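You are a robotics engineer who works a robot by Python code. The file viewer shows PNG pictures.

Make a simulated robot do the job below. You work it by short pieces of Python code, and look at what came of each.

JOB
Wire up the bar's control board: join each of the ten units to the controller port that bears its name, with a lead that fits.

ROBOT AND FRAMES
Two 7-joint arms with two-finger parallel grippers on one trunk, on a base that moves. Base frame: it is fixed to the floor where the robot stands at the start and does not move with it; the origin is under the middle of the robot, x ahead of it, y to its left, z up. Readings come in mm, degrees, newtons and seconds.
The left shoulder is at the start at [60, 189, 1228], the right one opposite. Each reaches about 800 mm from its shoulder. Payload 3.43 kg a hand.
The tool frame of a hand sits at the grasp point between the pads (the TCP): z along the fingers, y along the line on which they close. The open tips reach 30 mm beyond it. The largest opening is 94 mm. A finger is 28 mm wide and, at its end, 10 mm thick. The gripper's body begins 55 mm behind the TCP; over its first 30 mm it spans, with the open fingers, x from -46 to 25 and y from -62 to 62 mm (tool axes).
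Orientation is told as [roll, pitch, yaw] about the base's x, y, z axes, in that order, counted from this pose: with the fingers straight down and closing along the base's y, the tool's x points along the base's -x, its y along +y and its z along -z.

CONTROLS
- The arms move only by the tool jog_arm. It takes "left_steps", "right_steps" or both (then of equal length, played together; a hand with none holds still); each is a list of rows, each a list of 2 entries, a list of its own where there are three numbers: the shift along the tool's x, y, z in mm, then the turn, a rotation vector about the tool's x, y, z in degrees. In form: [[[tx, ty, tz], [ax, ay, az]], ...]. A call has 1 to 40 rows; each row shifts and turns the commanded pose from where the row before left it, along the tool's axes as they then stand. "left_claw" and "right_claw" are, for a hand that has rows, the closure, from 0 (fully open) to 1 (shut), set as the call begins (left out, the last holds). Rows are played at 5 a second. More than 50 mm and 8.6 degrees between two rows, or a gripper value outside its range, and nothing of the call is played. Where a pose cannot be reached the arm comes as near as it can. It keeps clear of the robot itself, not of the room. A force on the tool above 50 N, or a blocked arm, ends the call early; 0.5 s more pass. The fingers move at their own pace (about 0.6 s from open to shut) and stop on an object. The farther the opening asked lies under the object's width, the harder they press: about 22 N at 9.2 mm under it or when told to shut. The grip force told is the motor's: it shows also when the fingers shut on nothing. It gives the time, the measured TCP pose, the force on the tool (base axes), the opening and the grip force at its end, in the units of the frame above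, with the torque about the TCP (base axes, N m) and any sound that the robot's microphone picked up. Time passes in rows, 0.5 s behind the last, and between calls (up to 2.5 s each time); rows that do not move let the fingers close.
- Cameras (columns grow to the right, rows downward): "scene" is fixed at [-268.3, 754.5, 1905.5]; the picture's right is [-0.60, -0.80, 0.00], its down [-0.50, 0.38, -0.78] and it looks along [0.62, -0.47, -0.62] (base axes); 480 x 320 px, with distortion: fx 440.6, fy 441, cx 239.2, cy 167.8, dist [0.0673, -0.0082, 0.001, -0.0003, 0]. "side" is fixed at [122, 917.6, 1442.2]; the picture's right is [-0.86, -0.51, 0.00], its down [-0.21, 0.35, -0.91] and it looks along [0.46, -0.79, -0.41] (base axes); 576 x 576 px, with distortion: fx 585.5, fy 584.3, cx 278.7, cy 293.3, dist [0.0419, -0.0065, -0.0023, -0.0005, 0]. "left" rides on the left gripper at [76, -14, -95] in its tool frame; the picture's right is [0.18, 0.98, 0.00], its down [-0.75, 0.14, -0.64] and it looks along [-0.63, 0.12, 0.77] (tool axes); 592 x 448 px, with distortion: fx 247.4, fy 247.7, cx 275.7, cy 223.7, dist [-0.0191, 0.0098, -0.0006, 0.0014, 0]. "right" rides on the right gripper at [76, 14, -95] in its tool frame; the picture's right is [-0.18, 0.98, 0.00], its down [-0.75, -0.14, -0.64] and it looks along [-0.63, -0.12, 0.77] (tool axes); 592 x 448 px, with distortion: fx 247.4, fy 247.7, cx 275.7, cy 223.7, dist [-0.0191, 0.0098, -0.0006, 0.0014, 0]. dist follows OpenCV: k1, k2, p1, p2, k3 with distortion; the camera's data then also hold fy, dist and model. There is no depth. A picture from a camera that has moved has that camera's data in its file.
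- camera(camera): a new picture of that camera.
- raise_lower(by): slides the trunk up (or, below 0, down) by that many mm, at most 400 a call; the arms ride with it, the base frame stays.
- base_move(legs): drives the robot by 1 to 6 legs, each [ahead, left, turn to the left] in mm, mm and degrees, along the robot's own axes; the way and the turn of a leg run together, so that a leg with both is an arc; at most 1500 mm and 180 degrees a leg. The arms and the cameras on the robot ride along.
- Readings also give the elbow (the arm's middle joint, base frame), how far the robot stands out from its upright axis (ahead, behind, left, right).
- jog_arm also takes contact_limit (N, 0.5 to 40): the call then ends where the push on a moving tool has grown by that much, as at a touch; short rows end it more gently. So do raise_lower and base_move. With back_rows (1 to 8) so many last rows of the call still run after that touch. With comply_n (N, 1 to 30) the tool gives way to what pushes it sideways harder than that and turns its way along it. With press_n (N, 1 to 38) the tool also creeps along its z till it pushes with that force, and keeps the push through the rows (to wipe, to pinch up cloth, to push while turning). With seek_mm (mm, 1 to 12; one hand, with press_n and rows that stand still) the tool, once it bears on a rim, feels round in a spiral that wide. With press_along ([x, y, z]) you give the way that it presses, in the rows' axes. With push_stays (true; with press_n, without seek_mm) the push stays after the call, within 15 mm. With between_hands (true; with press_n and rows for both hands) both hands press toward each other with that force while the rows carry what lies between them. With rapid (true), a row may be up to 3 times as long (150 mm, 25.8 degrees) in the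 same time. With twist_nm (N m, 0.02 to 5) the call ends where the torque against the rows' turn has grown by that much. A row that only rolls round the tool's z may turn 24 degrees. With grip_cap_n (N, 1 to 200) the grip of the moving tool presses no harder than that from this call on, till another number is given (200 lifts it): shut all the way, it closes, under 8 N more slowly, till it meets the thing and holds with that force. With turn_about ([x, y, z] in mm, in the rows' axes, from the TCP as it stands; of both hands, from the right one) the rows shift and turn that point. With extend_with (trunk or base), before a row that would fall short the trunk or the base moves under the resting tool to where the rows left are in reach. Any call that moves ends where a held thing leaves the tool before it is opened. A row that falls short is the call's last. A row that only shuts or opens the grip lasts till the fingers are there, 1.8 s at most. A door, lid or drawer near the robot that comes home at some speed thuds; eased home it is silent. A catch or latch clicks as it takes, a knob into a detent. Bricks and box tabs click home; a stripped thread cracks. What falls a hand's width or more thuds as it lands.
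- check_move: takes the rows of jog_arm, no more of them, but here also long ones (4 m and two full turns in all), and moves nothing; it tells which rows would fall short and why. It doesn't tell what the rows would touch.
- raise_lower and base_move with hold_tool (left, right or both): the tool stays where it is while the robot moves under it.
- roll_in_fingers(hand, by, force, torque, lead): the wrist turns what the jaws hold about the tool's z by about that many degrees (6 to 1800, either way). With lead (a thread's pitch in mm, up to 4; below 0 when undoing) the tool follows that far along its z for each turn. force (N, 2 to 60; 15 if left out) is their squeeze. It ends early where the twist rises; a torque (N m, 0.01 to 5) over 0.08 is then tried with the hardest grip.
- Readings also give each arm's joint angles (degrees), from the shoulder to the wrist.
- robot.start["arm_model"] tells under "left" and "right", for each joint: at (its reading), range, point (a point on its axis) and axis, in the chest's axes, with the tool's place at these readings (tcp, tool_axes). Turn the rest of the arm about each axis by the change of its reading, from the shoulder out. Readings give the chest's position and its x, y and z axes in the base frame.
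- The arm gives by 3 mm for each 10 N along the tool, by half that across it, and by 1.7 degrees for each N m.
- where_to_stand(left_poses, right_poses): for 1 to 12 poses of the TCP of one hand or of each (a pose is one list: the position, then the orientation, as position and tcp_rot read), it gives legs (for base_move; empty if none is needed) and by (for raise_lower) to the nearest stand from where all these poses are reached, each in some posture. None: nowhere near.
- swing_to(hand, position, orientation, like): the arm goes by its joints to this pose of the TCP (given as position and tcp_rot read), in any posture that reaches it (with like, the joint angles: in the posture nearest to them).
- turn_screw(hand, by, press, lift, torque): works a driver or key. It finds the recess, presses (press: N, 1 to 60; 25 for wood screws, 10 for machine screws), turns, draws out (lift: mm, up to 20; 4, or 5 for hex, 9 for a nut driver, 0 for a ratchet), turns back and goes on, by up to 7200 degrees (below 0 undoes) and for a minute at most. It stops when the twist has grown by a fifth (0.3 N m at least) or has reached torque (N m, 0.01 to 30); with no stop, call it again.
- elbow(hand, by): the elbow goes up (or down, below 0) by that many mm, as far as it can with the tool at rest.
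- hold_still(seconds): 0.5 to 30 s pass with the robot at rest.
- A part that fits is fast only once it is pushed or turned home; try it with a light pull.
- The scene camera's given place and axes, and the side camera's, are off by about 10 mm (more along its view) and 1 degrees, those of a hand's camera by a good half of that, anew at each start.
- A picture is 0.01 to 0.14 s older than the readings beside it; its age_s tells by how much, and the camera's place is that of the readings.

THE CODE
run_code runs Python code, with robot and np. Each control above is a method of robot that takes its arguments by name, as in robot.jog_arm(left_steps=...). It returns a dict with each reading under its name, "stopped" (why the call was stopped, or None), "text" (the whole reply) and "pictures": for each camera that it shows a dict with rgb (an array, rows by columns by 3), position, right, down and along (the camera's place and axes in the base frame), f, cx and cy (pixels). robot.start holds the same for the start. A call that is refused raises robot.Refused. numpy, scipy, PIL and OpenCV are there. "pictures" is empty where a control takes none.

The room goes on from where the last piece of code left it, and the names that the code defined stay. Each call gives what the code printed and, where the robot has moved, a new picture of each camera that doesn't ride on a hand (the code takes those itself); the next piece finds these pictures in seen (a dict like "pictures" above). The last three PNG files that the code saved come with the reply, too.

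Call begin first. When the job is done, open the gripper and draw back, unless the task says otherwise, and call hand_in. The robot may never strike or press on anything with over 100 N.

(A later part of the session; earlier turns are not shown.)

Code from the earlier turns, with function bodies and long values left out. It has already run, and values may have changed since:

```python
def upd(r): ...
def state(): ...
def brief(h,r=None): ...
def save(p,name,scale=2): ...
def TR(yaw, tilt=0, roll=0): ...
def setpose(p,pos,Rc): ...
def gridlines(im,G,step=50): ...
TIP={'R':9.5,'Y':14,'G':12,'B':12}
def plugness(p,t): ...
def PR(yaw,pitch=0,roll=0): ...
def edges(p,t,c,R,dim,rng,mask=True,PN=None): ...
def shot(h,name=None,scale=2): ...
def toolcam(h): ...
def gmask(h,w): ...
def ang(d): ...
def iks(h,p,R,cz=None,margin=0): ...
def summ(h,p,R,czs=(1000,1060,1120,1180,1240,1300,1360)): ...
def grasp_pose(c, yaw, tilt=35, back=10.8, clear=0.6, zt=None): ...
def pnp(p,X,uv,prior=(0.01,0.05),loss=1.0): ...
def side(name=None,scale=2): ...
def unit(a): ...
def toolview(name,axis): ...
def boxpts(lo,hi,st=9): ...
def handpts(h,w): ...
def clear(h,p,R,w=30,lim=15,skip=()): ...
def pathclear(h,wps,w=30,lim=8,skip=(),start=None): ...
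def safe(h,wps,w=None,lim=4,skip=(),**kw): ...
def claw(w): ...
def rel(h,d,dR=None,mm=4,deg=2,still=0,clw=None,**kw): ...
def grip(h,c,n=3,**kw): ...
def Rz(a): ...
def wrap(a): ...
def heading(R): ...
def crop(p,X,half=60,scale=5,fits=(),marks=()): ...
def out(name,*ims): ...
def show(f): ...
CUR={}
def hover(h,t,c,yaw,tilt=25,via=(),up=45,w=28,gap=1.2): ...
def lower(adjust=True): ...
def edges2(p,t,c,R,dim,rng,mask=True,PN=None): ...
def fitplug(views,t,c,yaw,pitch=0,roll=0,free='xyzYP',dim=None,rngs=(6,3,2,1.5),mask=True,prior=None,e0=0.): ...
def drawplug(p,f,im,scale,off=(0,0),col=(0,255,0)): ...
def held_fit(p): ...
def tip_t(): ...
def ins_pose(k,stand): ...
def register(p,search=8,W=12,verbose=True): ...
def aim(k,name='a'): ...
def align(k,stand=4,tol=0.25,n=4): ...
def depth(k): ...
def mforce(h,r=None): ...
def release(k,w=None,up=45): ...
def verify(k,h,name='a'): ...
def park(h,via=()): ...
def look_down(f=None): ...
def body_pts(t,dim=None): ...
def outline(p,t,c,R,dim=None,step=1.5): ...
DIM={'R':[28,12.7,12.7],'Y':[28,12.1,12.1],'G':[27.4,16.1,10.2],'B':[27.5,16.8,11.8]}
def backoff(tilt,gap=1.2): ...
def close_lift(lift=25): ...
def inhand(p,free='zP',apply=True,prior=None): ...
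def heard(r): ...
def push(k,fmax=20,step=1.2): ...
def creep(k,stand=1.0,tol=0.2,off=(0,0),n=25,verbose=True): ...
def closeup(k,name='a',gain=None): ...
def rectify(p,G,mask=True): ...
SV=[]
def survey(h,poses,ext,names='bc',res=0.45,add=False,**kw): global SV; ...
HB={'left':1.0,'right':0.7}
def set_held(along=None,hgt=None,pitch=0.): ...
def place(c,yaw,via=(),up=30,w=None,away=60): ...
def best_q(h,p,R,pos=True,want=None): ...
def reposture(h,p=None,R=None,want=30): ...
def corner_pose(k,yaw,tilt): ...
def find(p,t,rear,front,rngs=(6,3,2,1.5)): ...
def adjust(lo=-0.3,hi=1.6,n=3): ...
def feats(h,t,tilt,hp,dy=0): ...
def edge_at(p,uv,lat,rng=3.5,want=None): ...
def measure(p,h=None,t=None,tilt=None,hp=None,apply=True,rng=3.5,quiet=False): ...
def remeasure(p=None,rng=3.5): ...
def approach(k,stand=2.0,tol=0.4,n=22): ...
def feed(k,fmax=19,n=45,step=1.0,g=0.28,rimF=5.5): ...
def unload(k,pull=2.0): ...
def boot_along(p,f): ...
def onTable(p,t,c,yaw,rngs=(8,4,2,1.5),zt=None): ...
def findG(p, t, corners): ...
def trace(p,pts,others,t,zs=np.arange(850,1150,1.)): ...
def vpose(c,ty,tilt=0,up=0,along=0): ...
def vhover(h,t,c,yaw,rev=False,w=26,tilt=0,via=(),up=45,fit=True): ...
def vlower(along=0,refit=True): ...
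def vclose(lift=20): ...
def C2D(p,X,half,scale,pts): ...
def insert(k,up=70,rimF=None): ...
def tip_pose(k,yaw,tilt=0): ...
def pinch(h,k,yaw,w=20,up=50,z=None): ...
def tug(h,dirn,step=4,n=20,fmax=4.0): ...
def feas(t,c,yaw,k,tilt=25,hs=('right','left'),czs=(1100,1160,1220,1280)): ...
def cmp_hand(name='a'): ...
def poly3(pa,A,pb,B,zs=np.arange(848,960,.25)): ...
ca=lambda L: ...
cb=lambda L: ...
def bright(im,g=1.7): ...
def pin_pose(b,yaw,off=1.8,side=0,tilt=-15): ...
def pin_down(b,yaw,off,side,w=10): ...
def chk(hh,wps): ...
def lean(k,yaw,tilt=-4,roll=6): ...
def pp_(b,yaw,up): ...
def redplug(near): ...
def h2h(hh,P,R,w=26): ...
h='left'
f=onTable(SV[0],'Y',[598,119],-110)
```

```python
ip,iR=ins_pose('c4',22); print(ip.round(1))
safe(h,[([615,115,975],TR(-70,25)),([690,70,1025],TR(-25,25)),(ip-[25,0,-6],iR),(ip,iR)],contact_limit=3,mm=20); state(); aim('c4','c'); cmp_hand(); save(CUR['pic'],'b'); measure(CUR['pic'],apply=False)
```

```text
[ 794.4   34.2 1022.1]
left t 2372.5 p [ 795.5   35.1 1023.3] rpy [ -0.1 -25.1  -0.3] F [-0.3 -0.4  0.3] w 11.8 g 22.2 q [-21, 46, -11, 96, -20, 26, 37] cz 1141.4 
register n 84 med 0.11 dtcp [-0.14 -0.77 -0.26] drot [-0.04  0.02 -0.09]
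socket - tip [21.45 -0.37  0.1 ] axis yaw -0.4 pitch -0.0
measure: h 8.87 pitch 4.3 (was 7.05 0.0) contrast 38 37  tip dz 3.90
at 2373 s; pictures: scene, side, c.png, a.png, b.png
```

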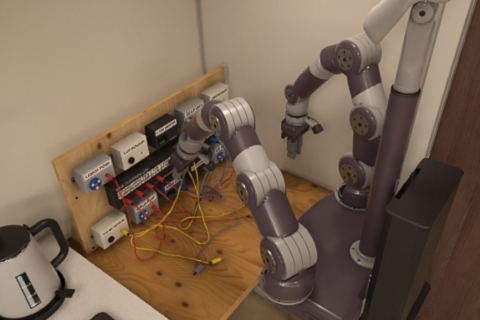

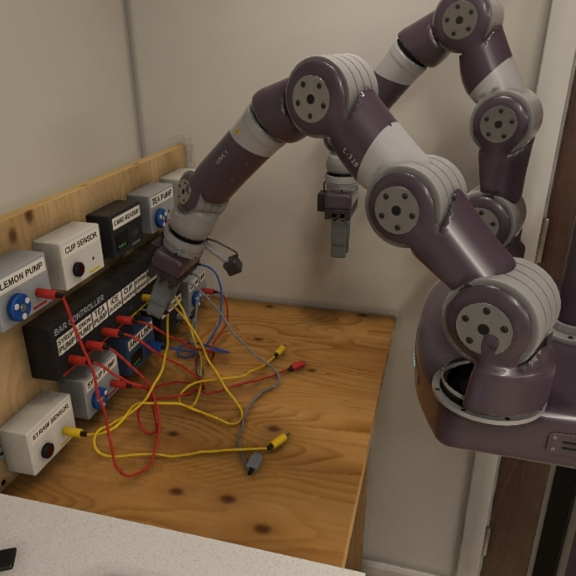

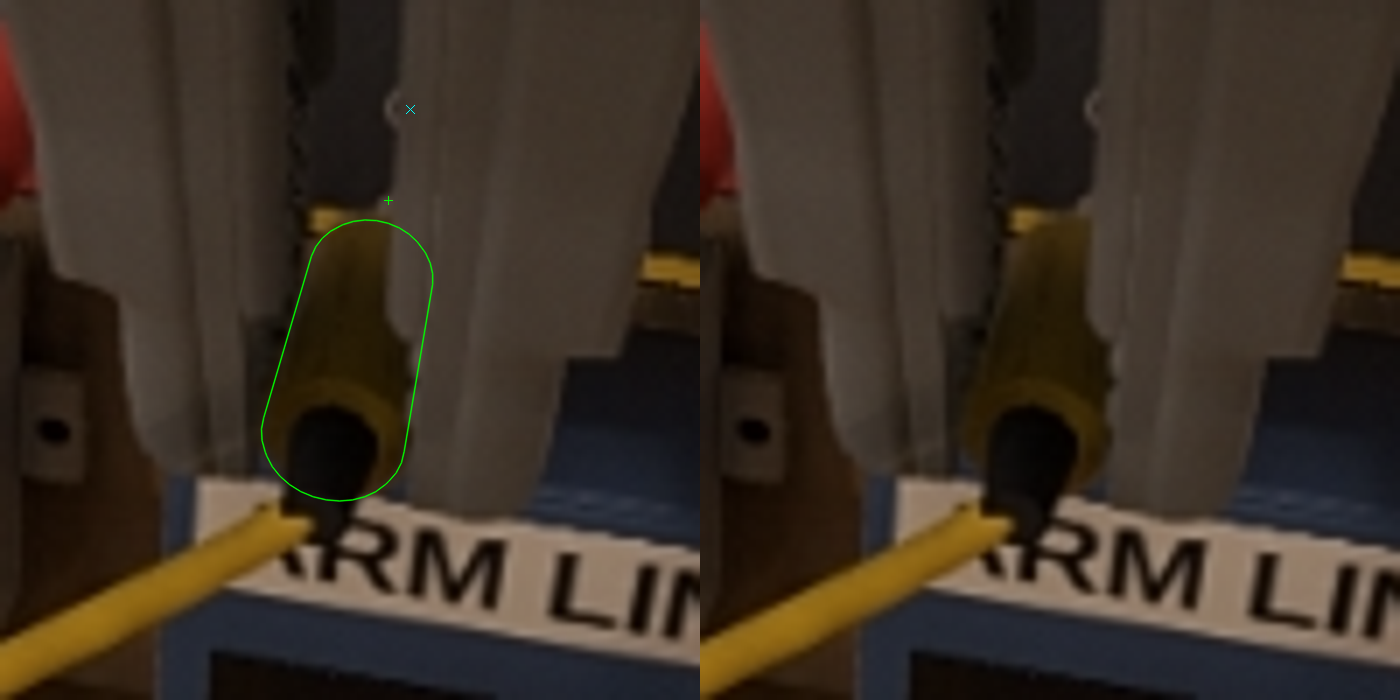

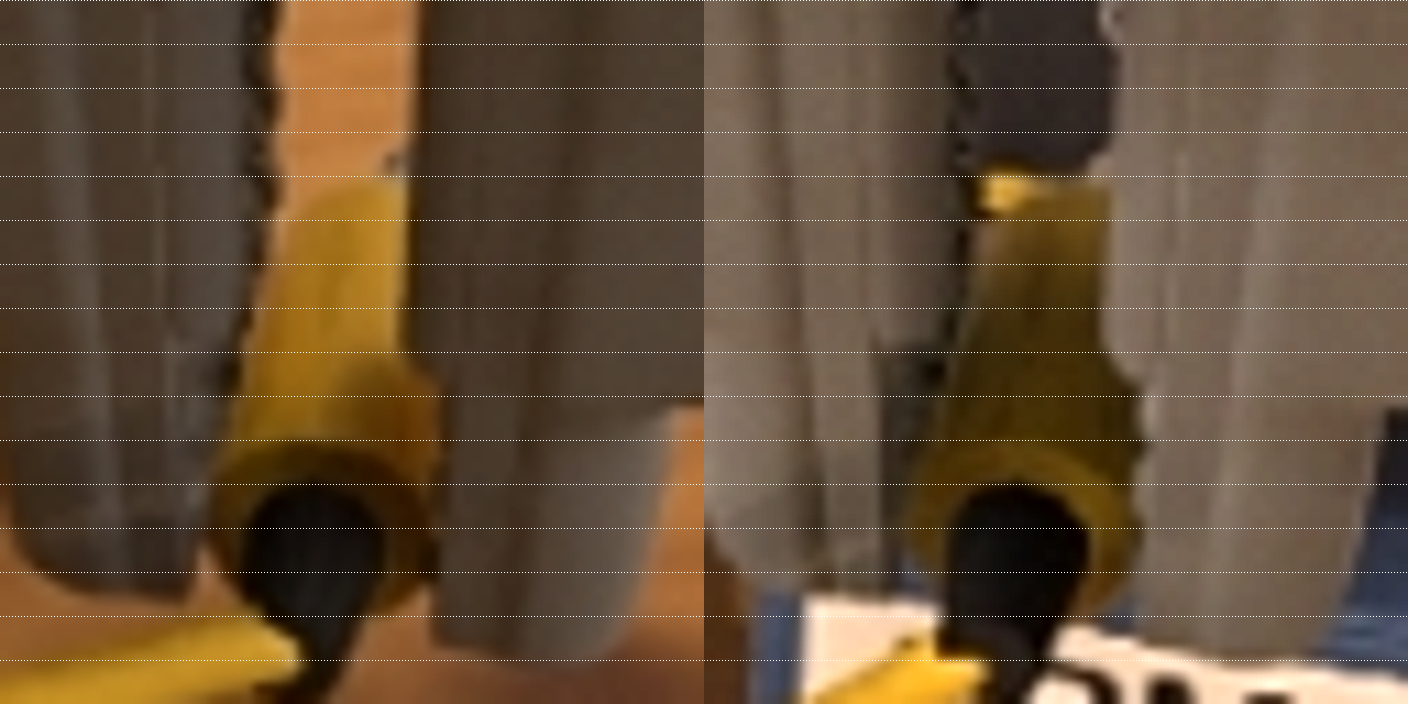

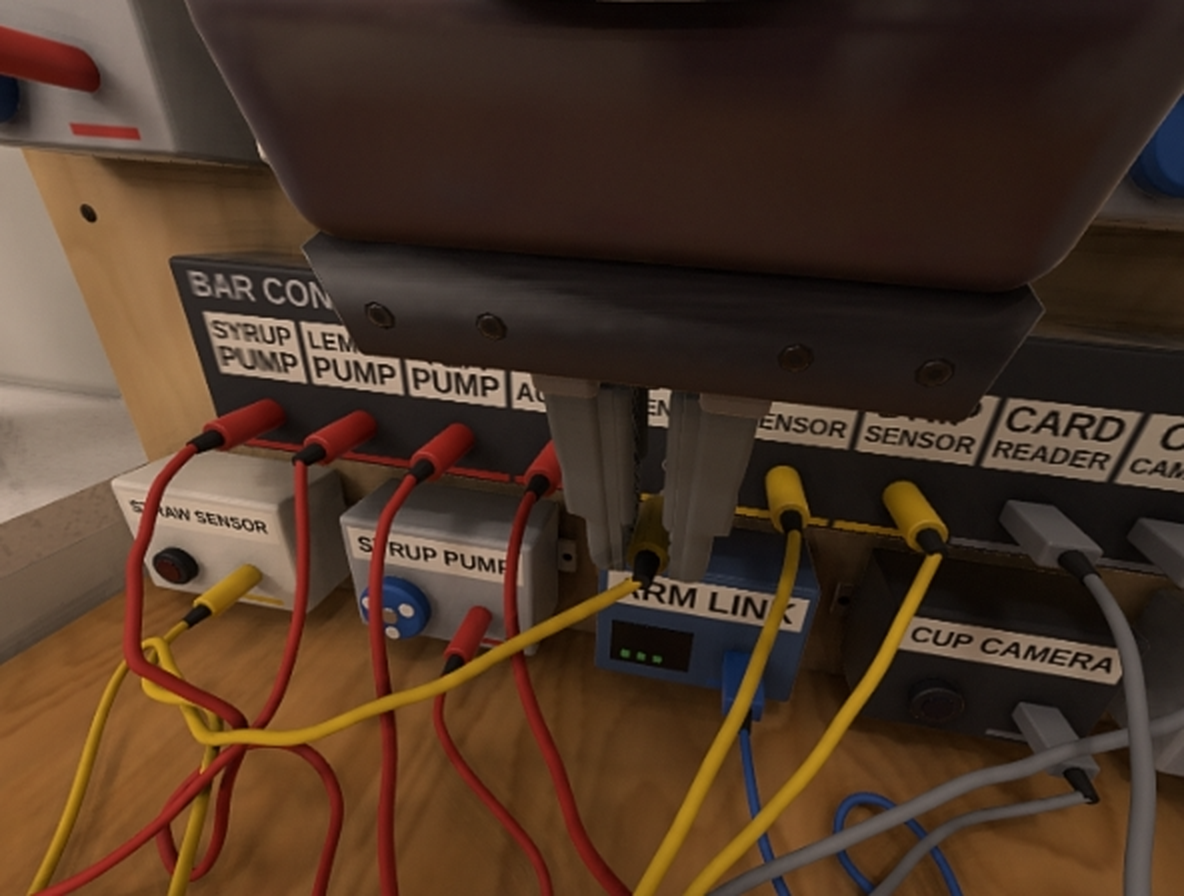

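```python
rel(h,[9,0,0],mm=3,contact_limit=3); state(); aim('c4','c')
for al in (13,14,15,16):
    print(al,end=' '); measure(CUR['pic'],hp=(al,6.6,0),apply=False)
print(HB, DIM, TIP)
```

```text
register n 95 med 0.11 dtcp [-0.07 -0.19 -0.21] drot [-0.01  0.01 -0.06]
socket - tip [11.98 -0.37  1.26] axis yaw -0.4 pitch -0.0
13 measure: h 8.10 pitch 1.7 (was 6.60 0.0) contrast 25 43  tip dz 2.34
14 measure: h 8.15 pitch 4.5 (was 6.60 0.0) contrast 35 44  tip dz 3.77
15 measure: h 7.69 pitch 5.5 (was 6.60 0.0) contrast 36 44  tip dz 3.80
16 measure: h 7.07 pitch 6.0 (was 6.60 0.0) contrast 37 44  tip dz 3.40
{'left': 1.0, 'right': 0.7} {'R': [28, 12.1, 12.1], 'Y': [28, 12.1, 12.1], 'G': [27.6, 16.1, 10.0], 'B': [27.6, 16.2, 11.2]} {'R': 9.5, 'Y': 14, 'G': 8.3, 'B': 11.2}
at 2375 s; pictures: scene, side, c.png
```

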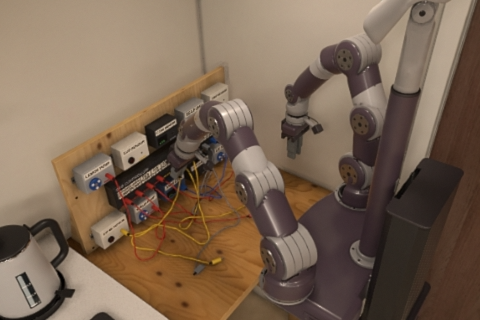

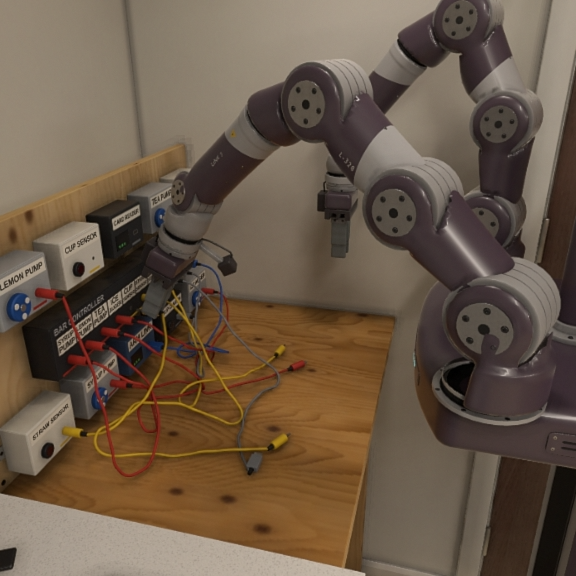

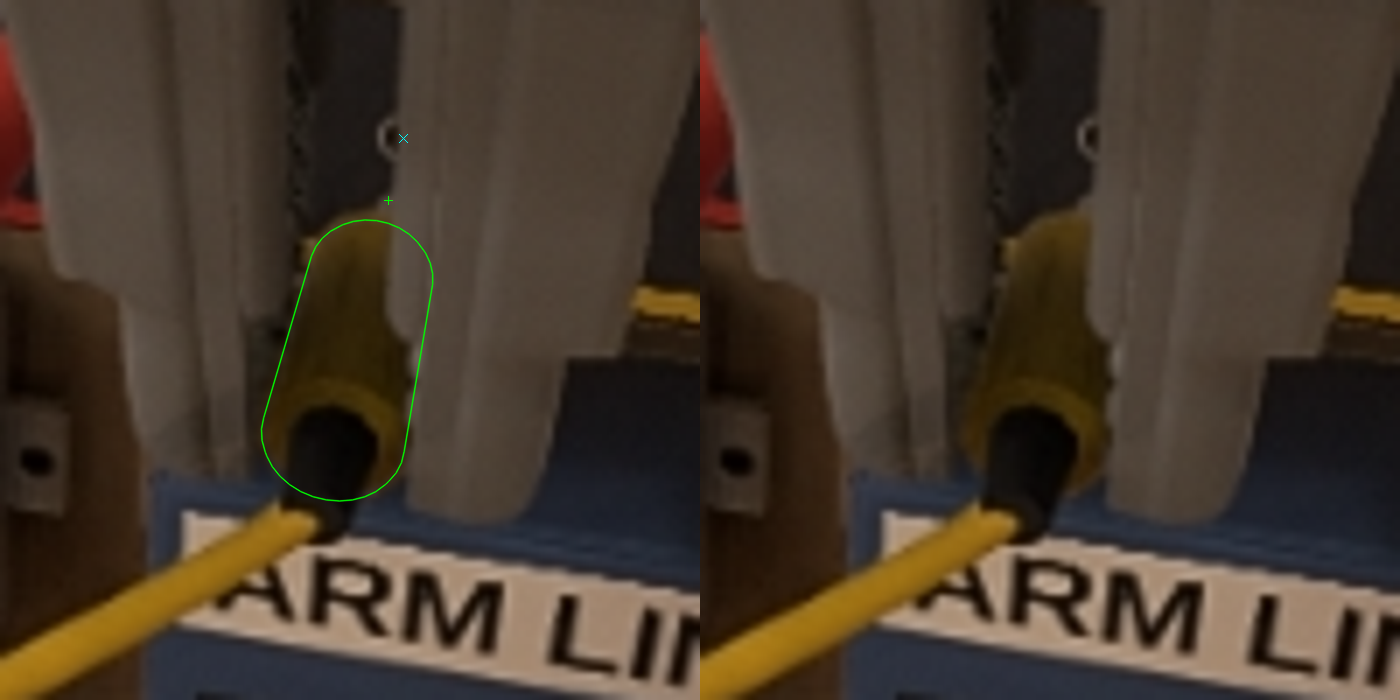

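```python
set_held(14.3,7.05,0); print(insert('c4',up=50))
```

```text
approach [[10.7, -0.4, 1.3], [7.8, -0.0, -0.2], [6.3, -0.8, -0.1], [4.5, -0.9, 0.0], [3.0, 0.5, -0.1], [2.2, 0.2, -0.0]] rot err 0.2
[0,0,0][-0.7,-0.2,-0.5] [0,0,0][0.4,0.3,-0.5] [0,0,0][0.3,0.2,-0.5] [0,0,0][1.6,-0.1,0.4] [-2,1,0][3.0,0.3,0.6] [-2,2,0][3.4,0.3,0.7] [-3,2,0][3.6,0.2,0.7] [-4,1,0][4.4,0.3,0.6] [-5,1,0][4.8,0.3,0.6] [-2,0,-1][6.6,0.3,0.7] [-3,-1,-1][6.9,0.3,0.7] [-4,0,-1][7.5,0.3,0.7] [-6,-1,0][8.1,0.3,0.6] [-7,-1,0][8.4,0.3,0.6] [-9,-1,0][9.1,0.3,0.6] [-10,-1,1][9.3,0.3,0.6] [-11,1,1][9.7,0.3,0.6] [-12,0,0][10.0,0.2,0.6] [-13,0,-1][10.2,0.3,0.6] [-9,-1,-1][13.0,0.3,0.6]SNAP [-10,-2,1][14.1,0.2,0.6] [-10,-1,0][14.1,0.2,0.6] [-13,-1,0][14.1,0.2,0.5] [-16,0,-1][14.1,0.3,0.5]
['heard: snap']
snap
left t 2401.1 p [ 829.6   34.6 1022.9] rpy [ -0.1 -24.    0.1] F [-15.6   0.    0.5] w 11.8 g 22.2 q [-20, 53, -12, 84, -14, 34, 31] cz 1141.6 
pull test [ 5.7 -0.5 -1.1] depth [14.07  0.2   0.62] was [14.09  0.25  0.53] []
left t 2408.7 p [ 829.6   34.7 1022.2] rpy [ -0.1 -25.1   0. ] F [-0.2  0.6  0.5] w 21.9 g 0.1 q [-20, 52, -12, 86, -16, 31, 32] cz 1142.2 
left t 2412.5 p [ 790.9   33.8 1072.2] rpy [ -0.1 -25.    0. ] F [0.3 0.3 0.7] w 21.9 g 0.1 q [-22, 41, -12, 95, -16, 33, 34] cz 1141.3 
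register n 148 med 0.08 dtcp [-0.34 -0.48 -0.12] drot [-0.04 -0.02 -0.04]
seat gap -1.4
True
at 2413 s; pictures: scene, side, c.png, a.png, b.png
```

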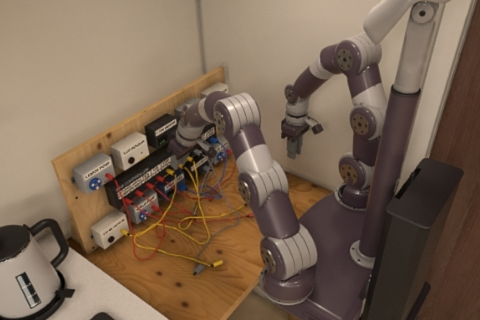

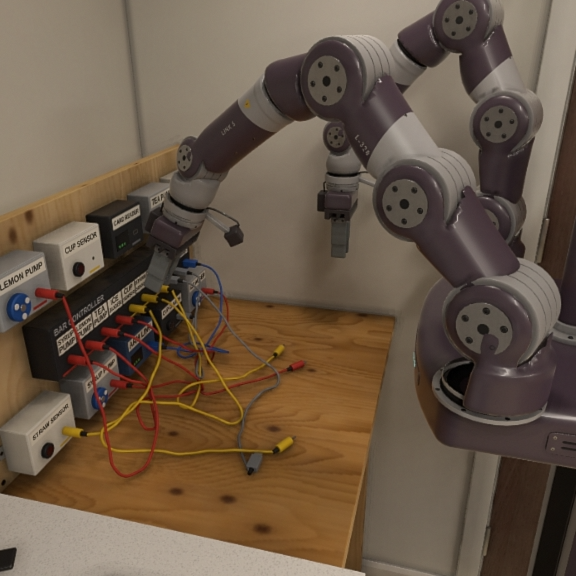

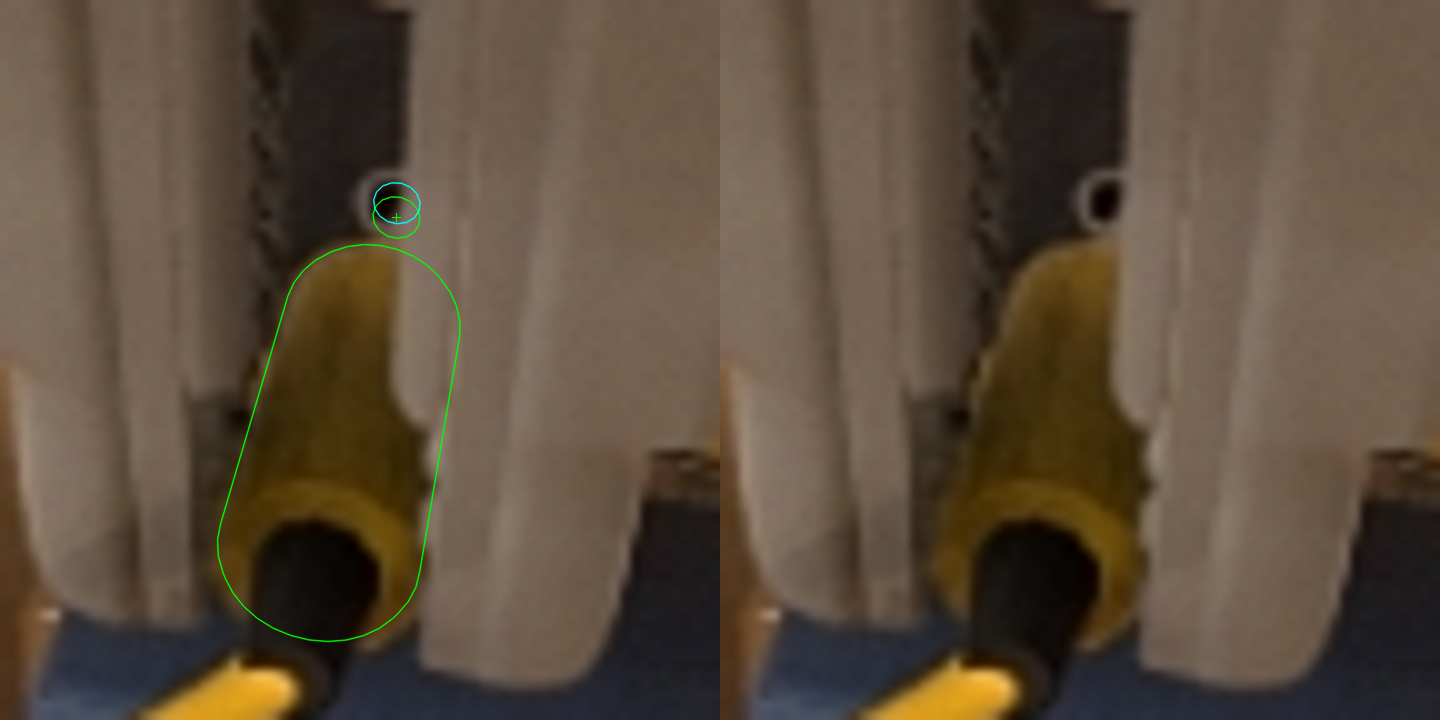

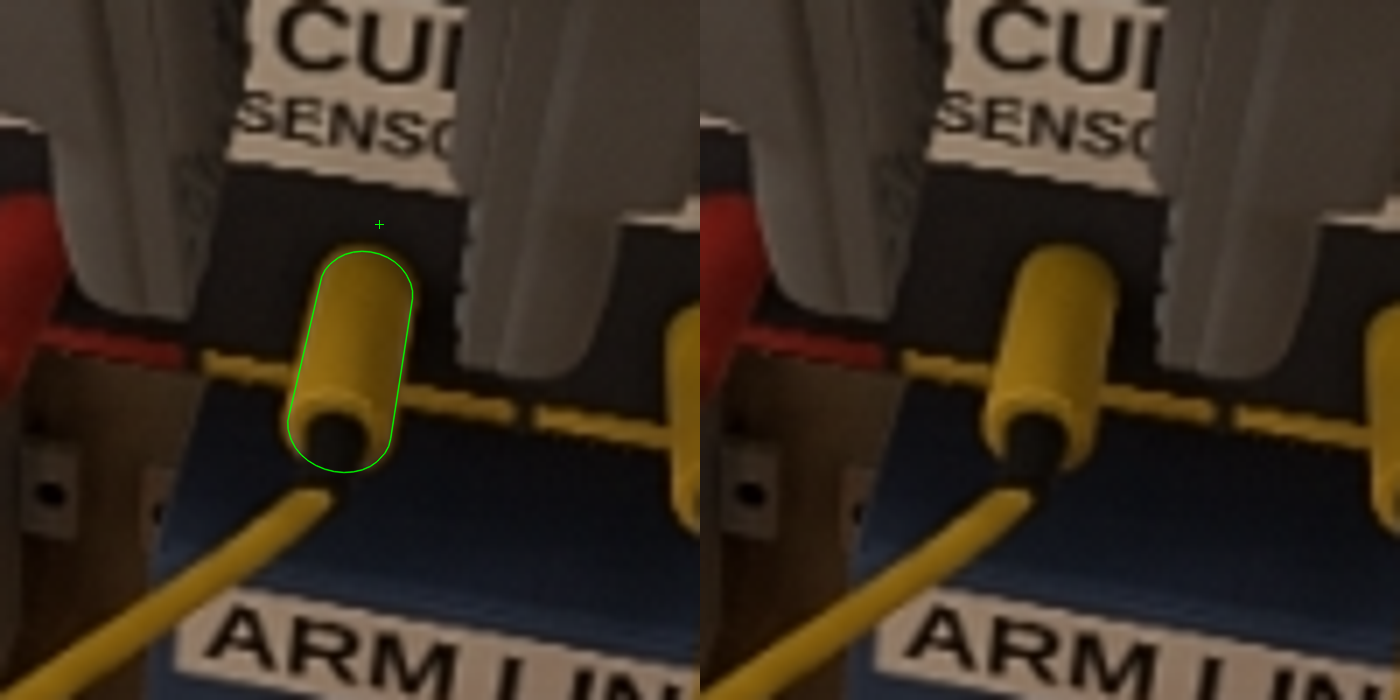

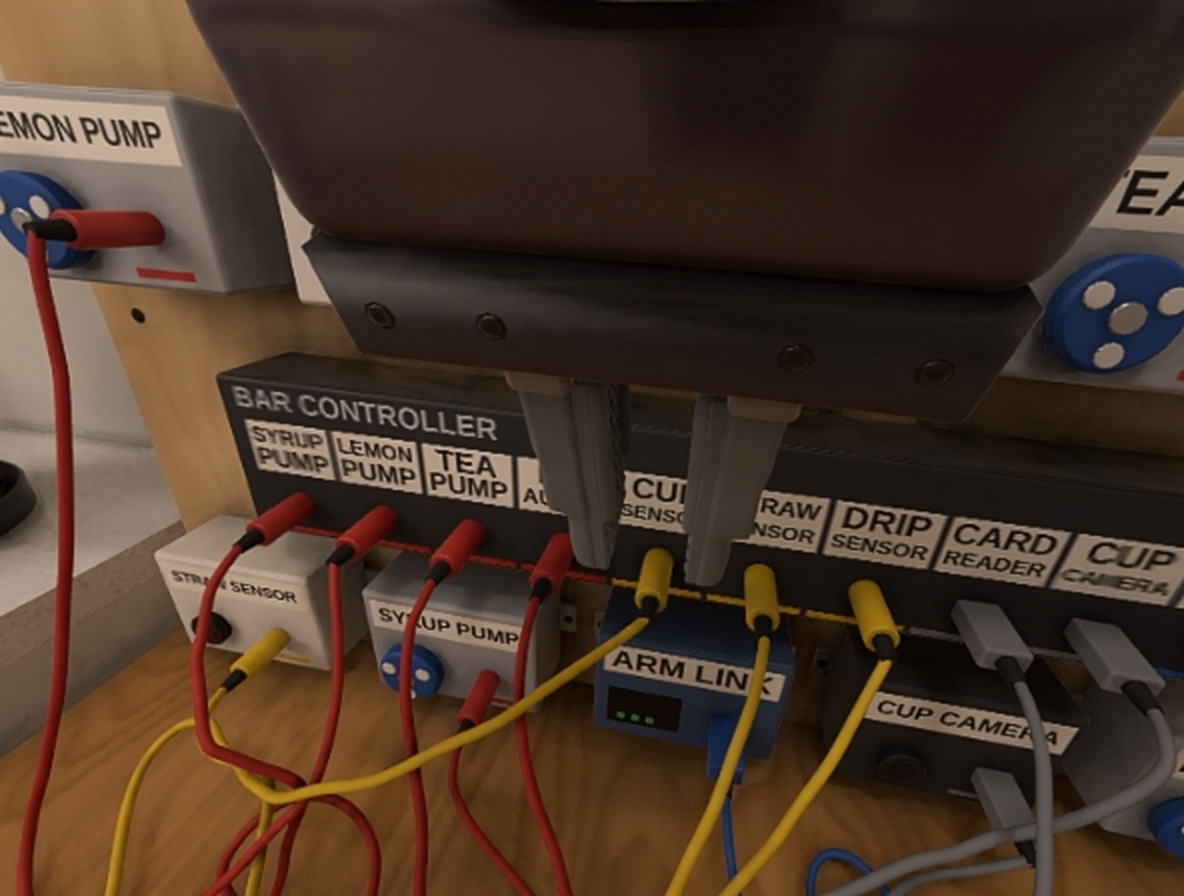

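```python
safe(h,[([700,60,1090],TR(0,15))],contact_limit=3,mm=25)
survey(h,[([660,190,1060],TR(0,15)),([570,180,1010],TR(0,-5))],(480,860,-20,340),names='cb',res=0.35)
```

```text
left t 2417.3 p [ 701.1   59.9 1091.1] rpy [  0.2 -15.1  -0.1] F [ 0.   0.5 -0.3] w 21.9 g 0.1 q [-22, 28, -10, 108, -9, 40, 28] cz 1141.3 
[913, 914]
left t 2421.0 p [ 570.4  181.1 1011.4] rpy [-0.5  4.9  0.1] F [-0.1 -0.6  0.1] w 93.9 g 0.0 q [-4, 20, 0, 130, 1, 36, 3] cz 1141.3
at 2421 s; pictures: scene, side, c.png, b.png, a.png
```

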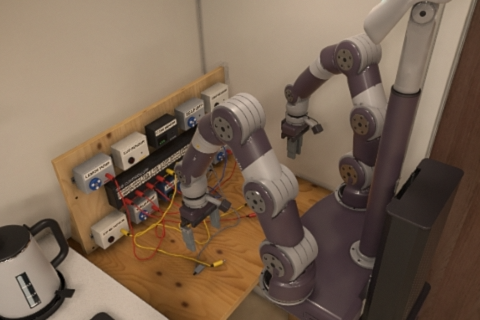

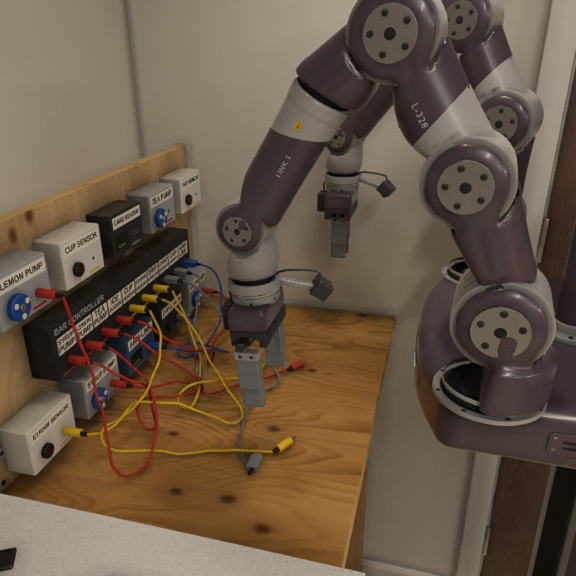

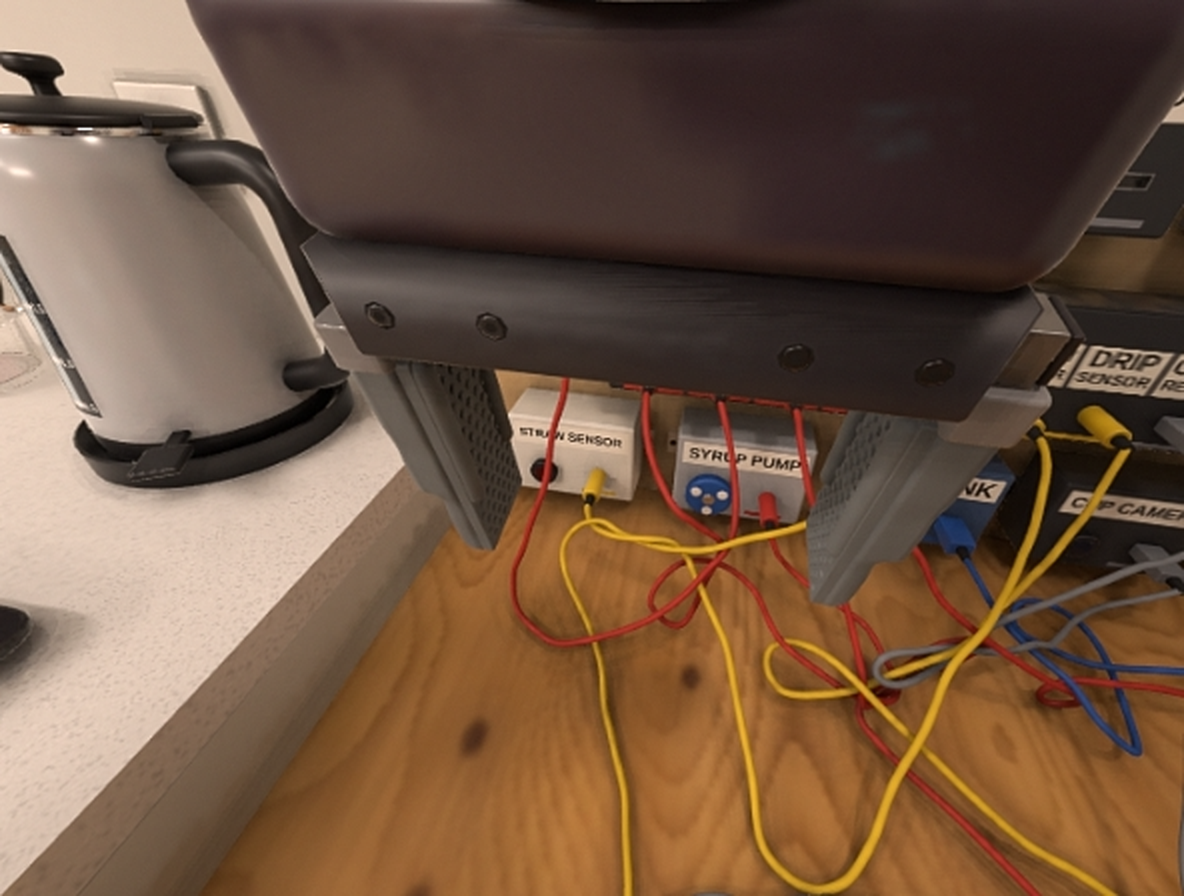

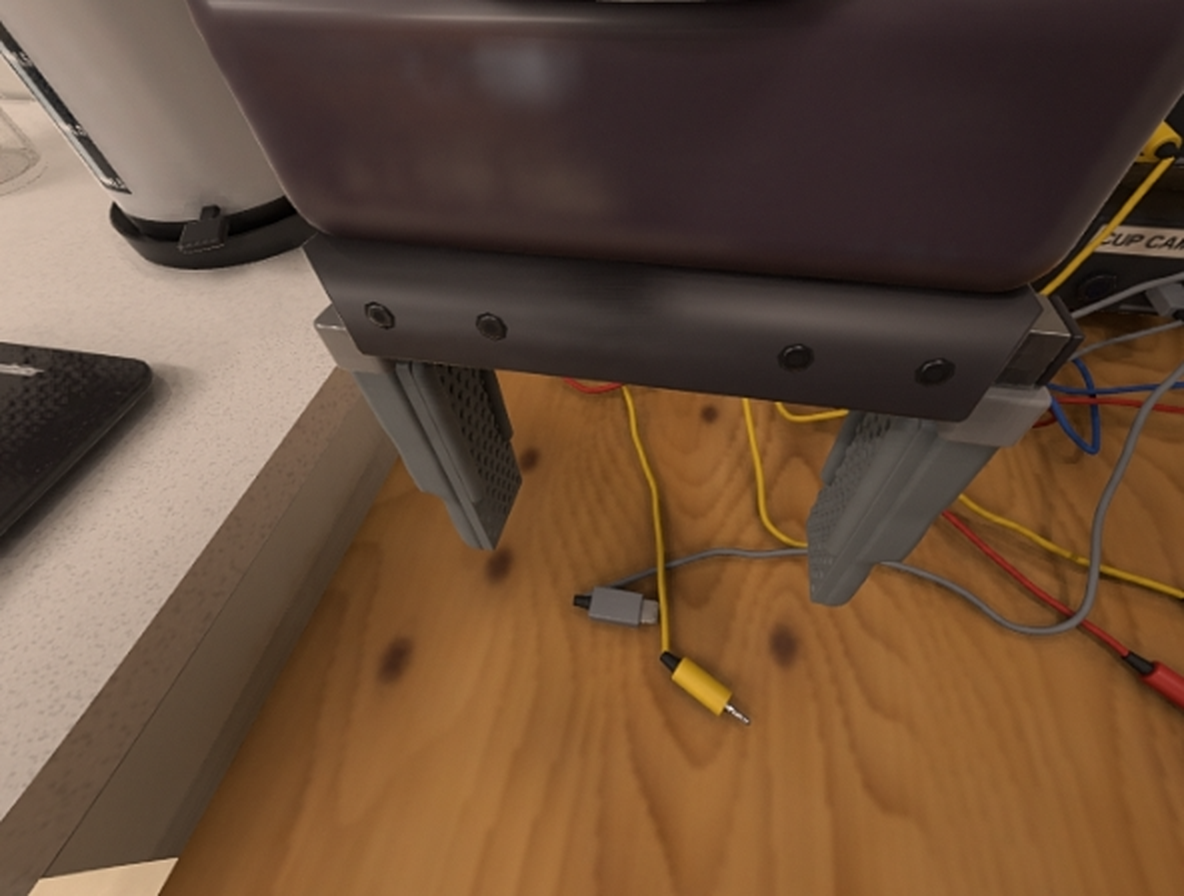

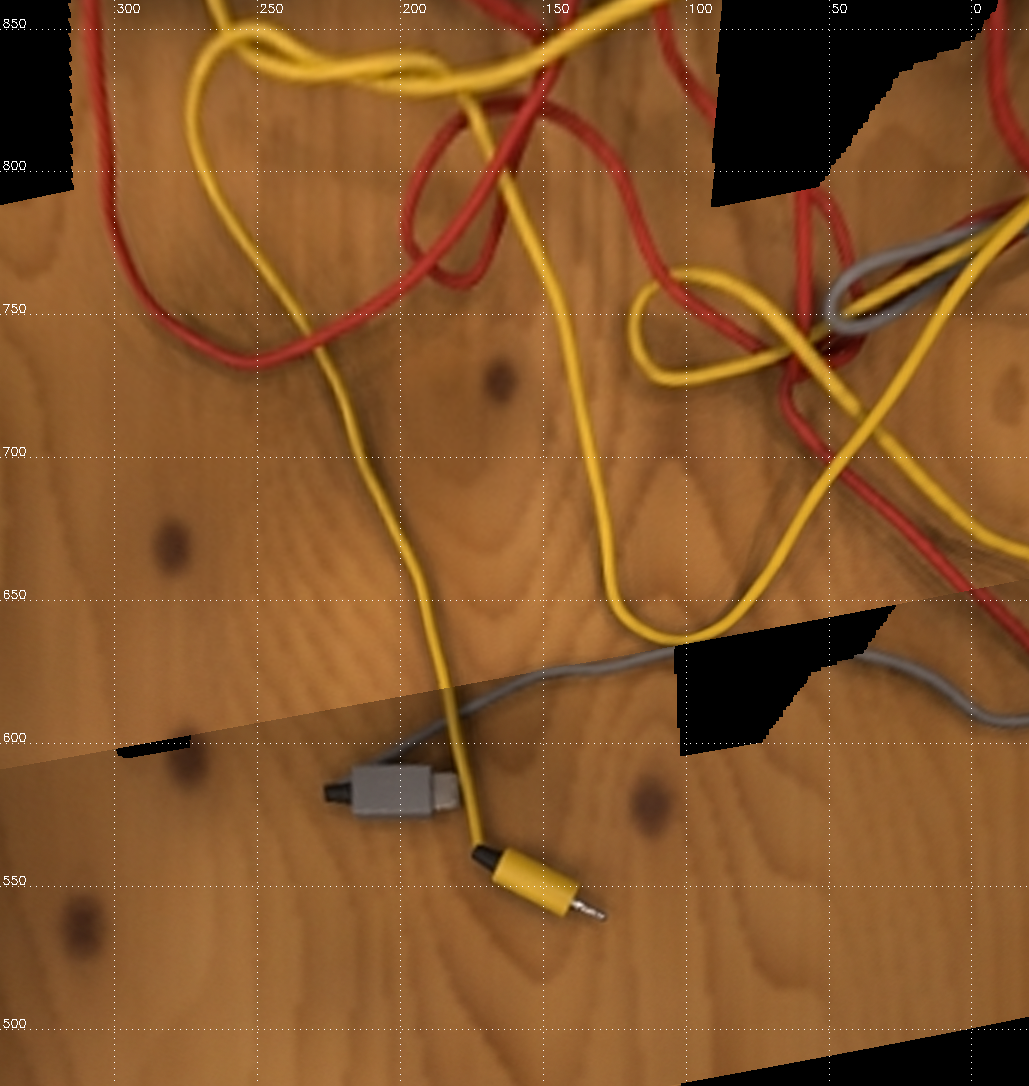

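```python
f=onTable(SV[1],'Y',[551,153],-118); print(show(f))
feas('Y',f['c'],f['yaw'],'t1',hs=('left',),czs=(1100,1140,1200))
CUR['name']='P2'
hover(h,'Y',f['c'],f['yaw'],25,via=[([560,150,990],TR(-55,10))],w=22,up=45)
lower()
```

```text
c [551.  153.  856.2] yaw -117.4 pitch 0.0 rms 0.11 n [(914, 0.74)]
left grasp  | 1100: q6 34..50 q5 31 q7 -151 | 1140: q6 29..50 q5 33 q7 -153 | 1200: q6 29..44 q5 35 q7 -156 []
left t1  | 1100: - | 1140: q6 47..51 q5 -5 q7 12 | 1200: q6 36..51 q5 -6 q7 13 [(1.4, 'finger', 'ut1'), (10.0, 'finger', 'lenst1')]
clear [(1.1, 'finger', 'table')]
left t 2425.7 p [556.4 163.7 926.9] rpy [  -0.3  -24.8 -117.6] F [-0.4 -0.4  0.5] w 21.9 g 0.0 q [7, 23, 28, 112, 35, 37, -156] cz 1141.8 
c [548.9 153.  856.2] yaw -118.5 pitch 0.0 rms 0.38 n [(915, 0.75)]
16 up c [549.2 153.6 856.2] yaw -117.4 pitch 0.0 rms 0.53 n [(916, 0.62)]
left t 2431.8 p [555.8 165.2 882.4] rpy [   0.1  -25.1 -118.7] F [ 0.7 -0.1  0. ] w 21.9 g 0.0 q [6, 29, 32, 108, 40, 33, -163] cz 1141.8 STOP: stopped in row 9 (left hand): the force on the tool changed by as much as was asked; the commanded pose now lies on the row's line, as far along as the tool got
corner z -0.3
c [549.5 153.7 856.8] yaw -118.8 pitch 0.0 rms 0.37 n [(917, 0.29)]
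plug middle from corner: along 13.4 (want 12.8) side -0.2 up 7.0 yaw diff -0.1
at 2432 s; pictures: scene, side, b.png, a.png
```

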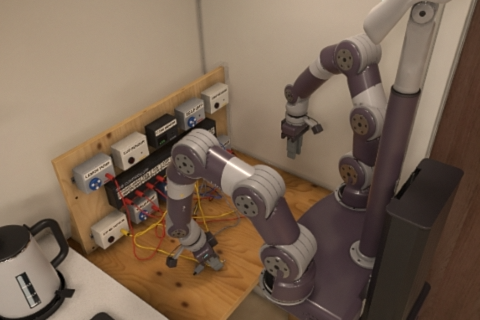

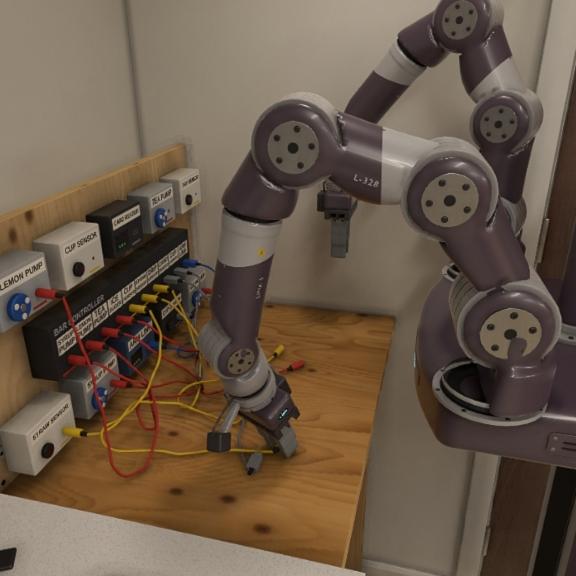

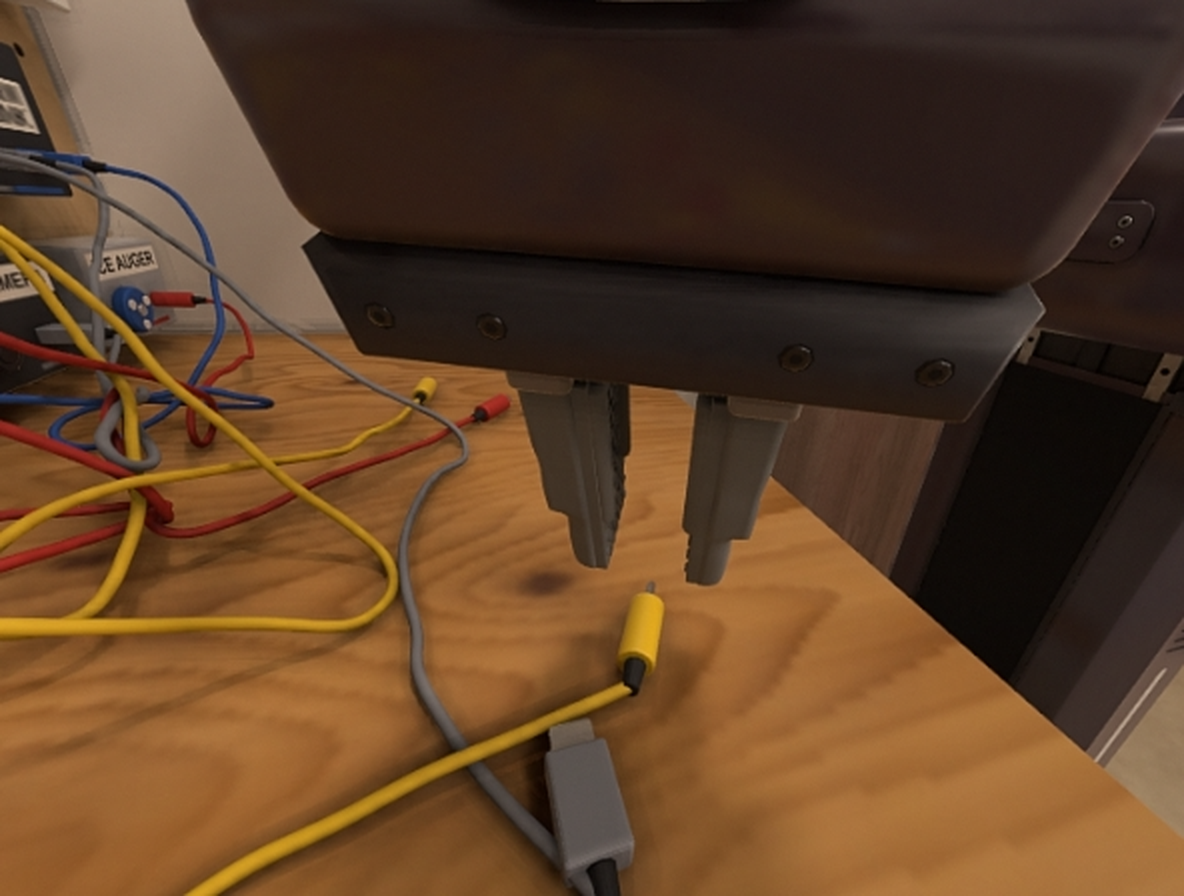

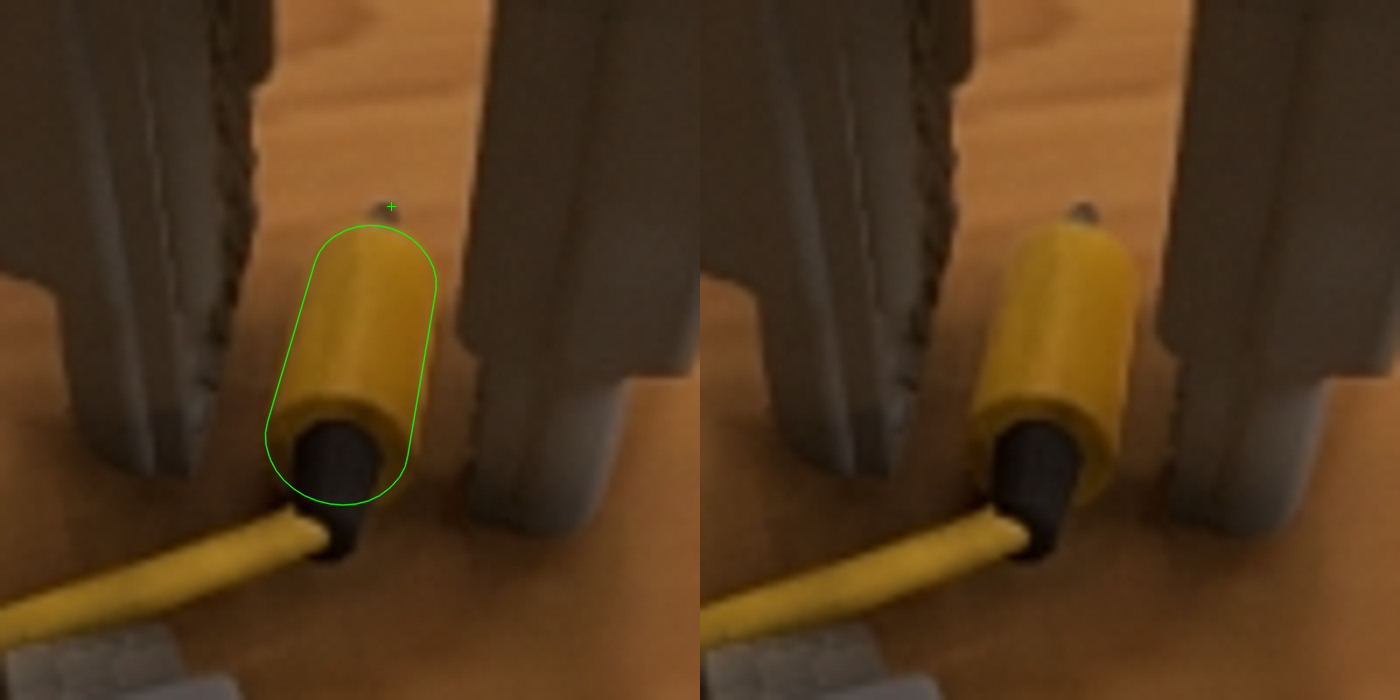

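```python
close_lift(25)
ip,iR=ins_pose('t1',22); print(ip.round(1))
safe(h,[([572,160,935],TR(-100,25))],contact_limit=3)
r=upd(robot.raise_lower(by=55)); brief(h)
safe(h,[([620,150,1050],TR(-60,25)),([700,130,1120],TR(-20,25)),(ip-[25,0,0],iR),(ip,iR)],contact_limit=3,mm=20); state(); aim('t1','c'); cmp_hand(); save(CUR['pic'],'b'); measure(CUR['pic'],apply=False)
```

```text
left t 2433.8 p [556.4 165.4 882.4] rpy [   0.   -25.1 -118.7] F [0.2 0.5 1.2] w 11.9 g 22.0 q [6, 29, 32, 108, 40, 33, -162] cz 1141.8 
left t 2436.5 p [556.1 164.3 909. ] rpy [   0.   -25.1 -118.7] F [-0.6  0.3  0. ] w 11.8 g 21.8 q [6, 25, 30, 110, 37, 36, -159] cz 1141.8 
[ 793.9  121.8 1146.2]
left t 2438.3 p [571.8 158.4 933.4] rpy [   0.1  -24.8 -100.1] F [ 0.6  0.4 -0.1] w 11.8 g 22.0 q [7, 20, 30, 113, 46, 34, -150] cz 1141.8 
left t 2439.5 p [572.4 158.  989.3] rpy [   0.1  -24.9 -100.2] F [-0.1 -0.6 -0.6] w 11.8 g 21.6 q [7, 20, 29, 114, 46, 34, -150] cz 1196.3 
left t 2451.4 p [ 795.1  122.1 1146.3] rpy [ -0.  -25.    0.2] F [ 0.2  0.4 -1. ] w 11.8 g 22.0 q [-11, 33, -6, 96, -9, 32, 18] cz 1196.3 
register n 156 med 0.09 dtcp [-0.65 -0.18  0.52] drot [ 0.01 -0.09 -0.  ]
socket - tip [21.6  -0.57 -0.54] axis yaw 0.3 pitch 0.1
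measure: h 6.74 pitch 0.7 (was 7.05 0.0) contrast 108 62  tip dz 0.02
at 2452 s; pictures: scene, side, c.png, a.png, b.png
```

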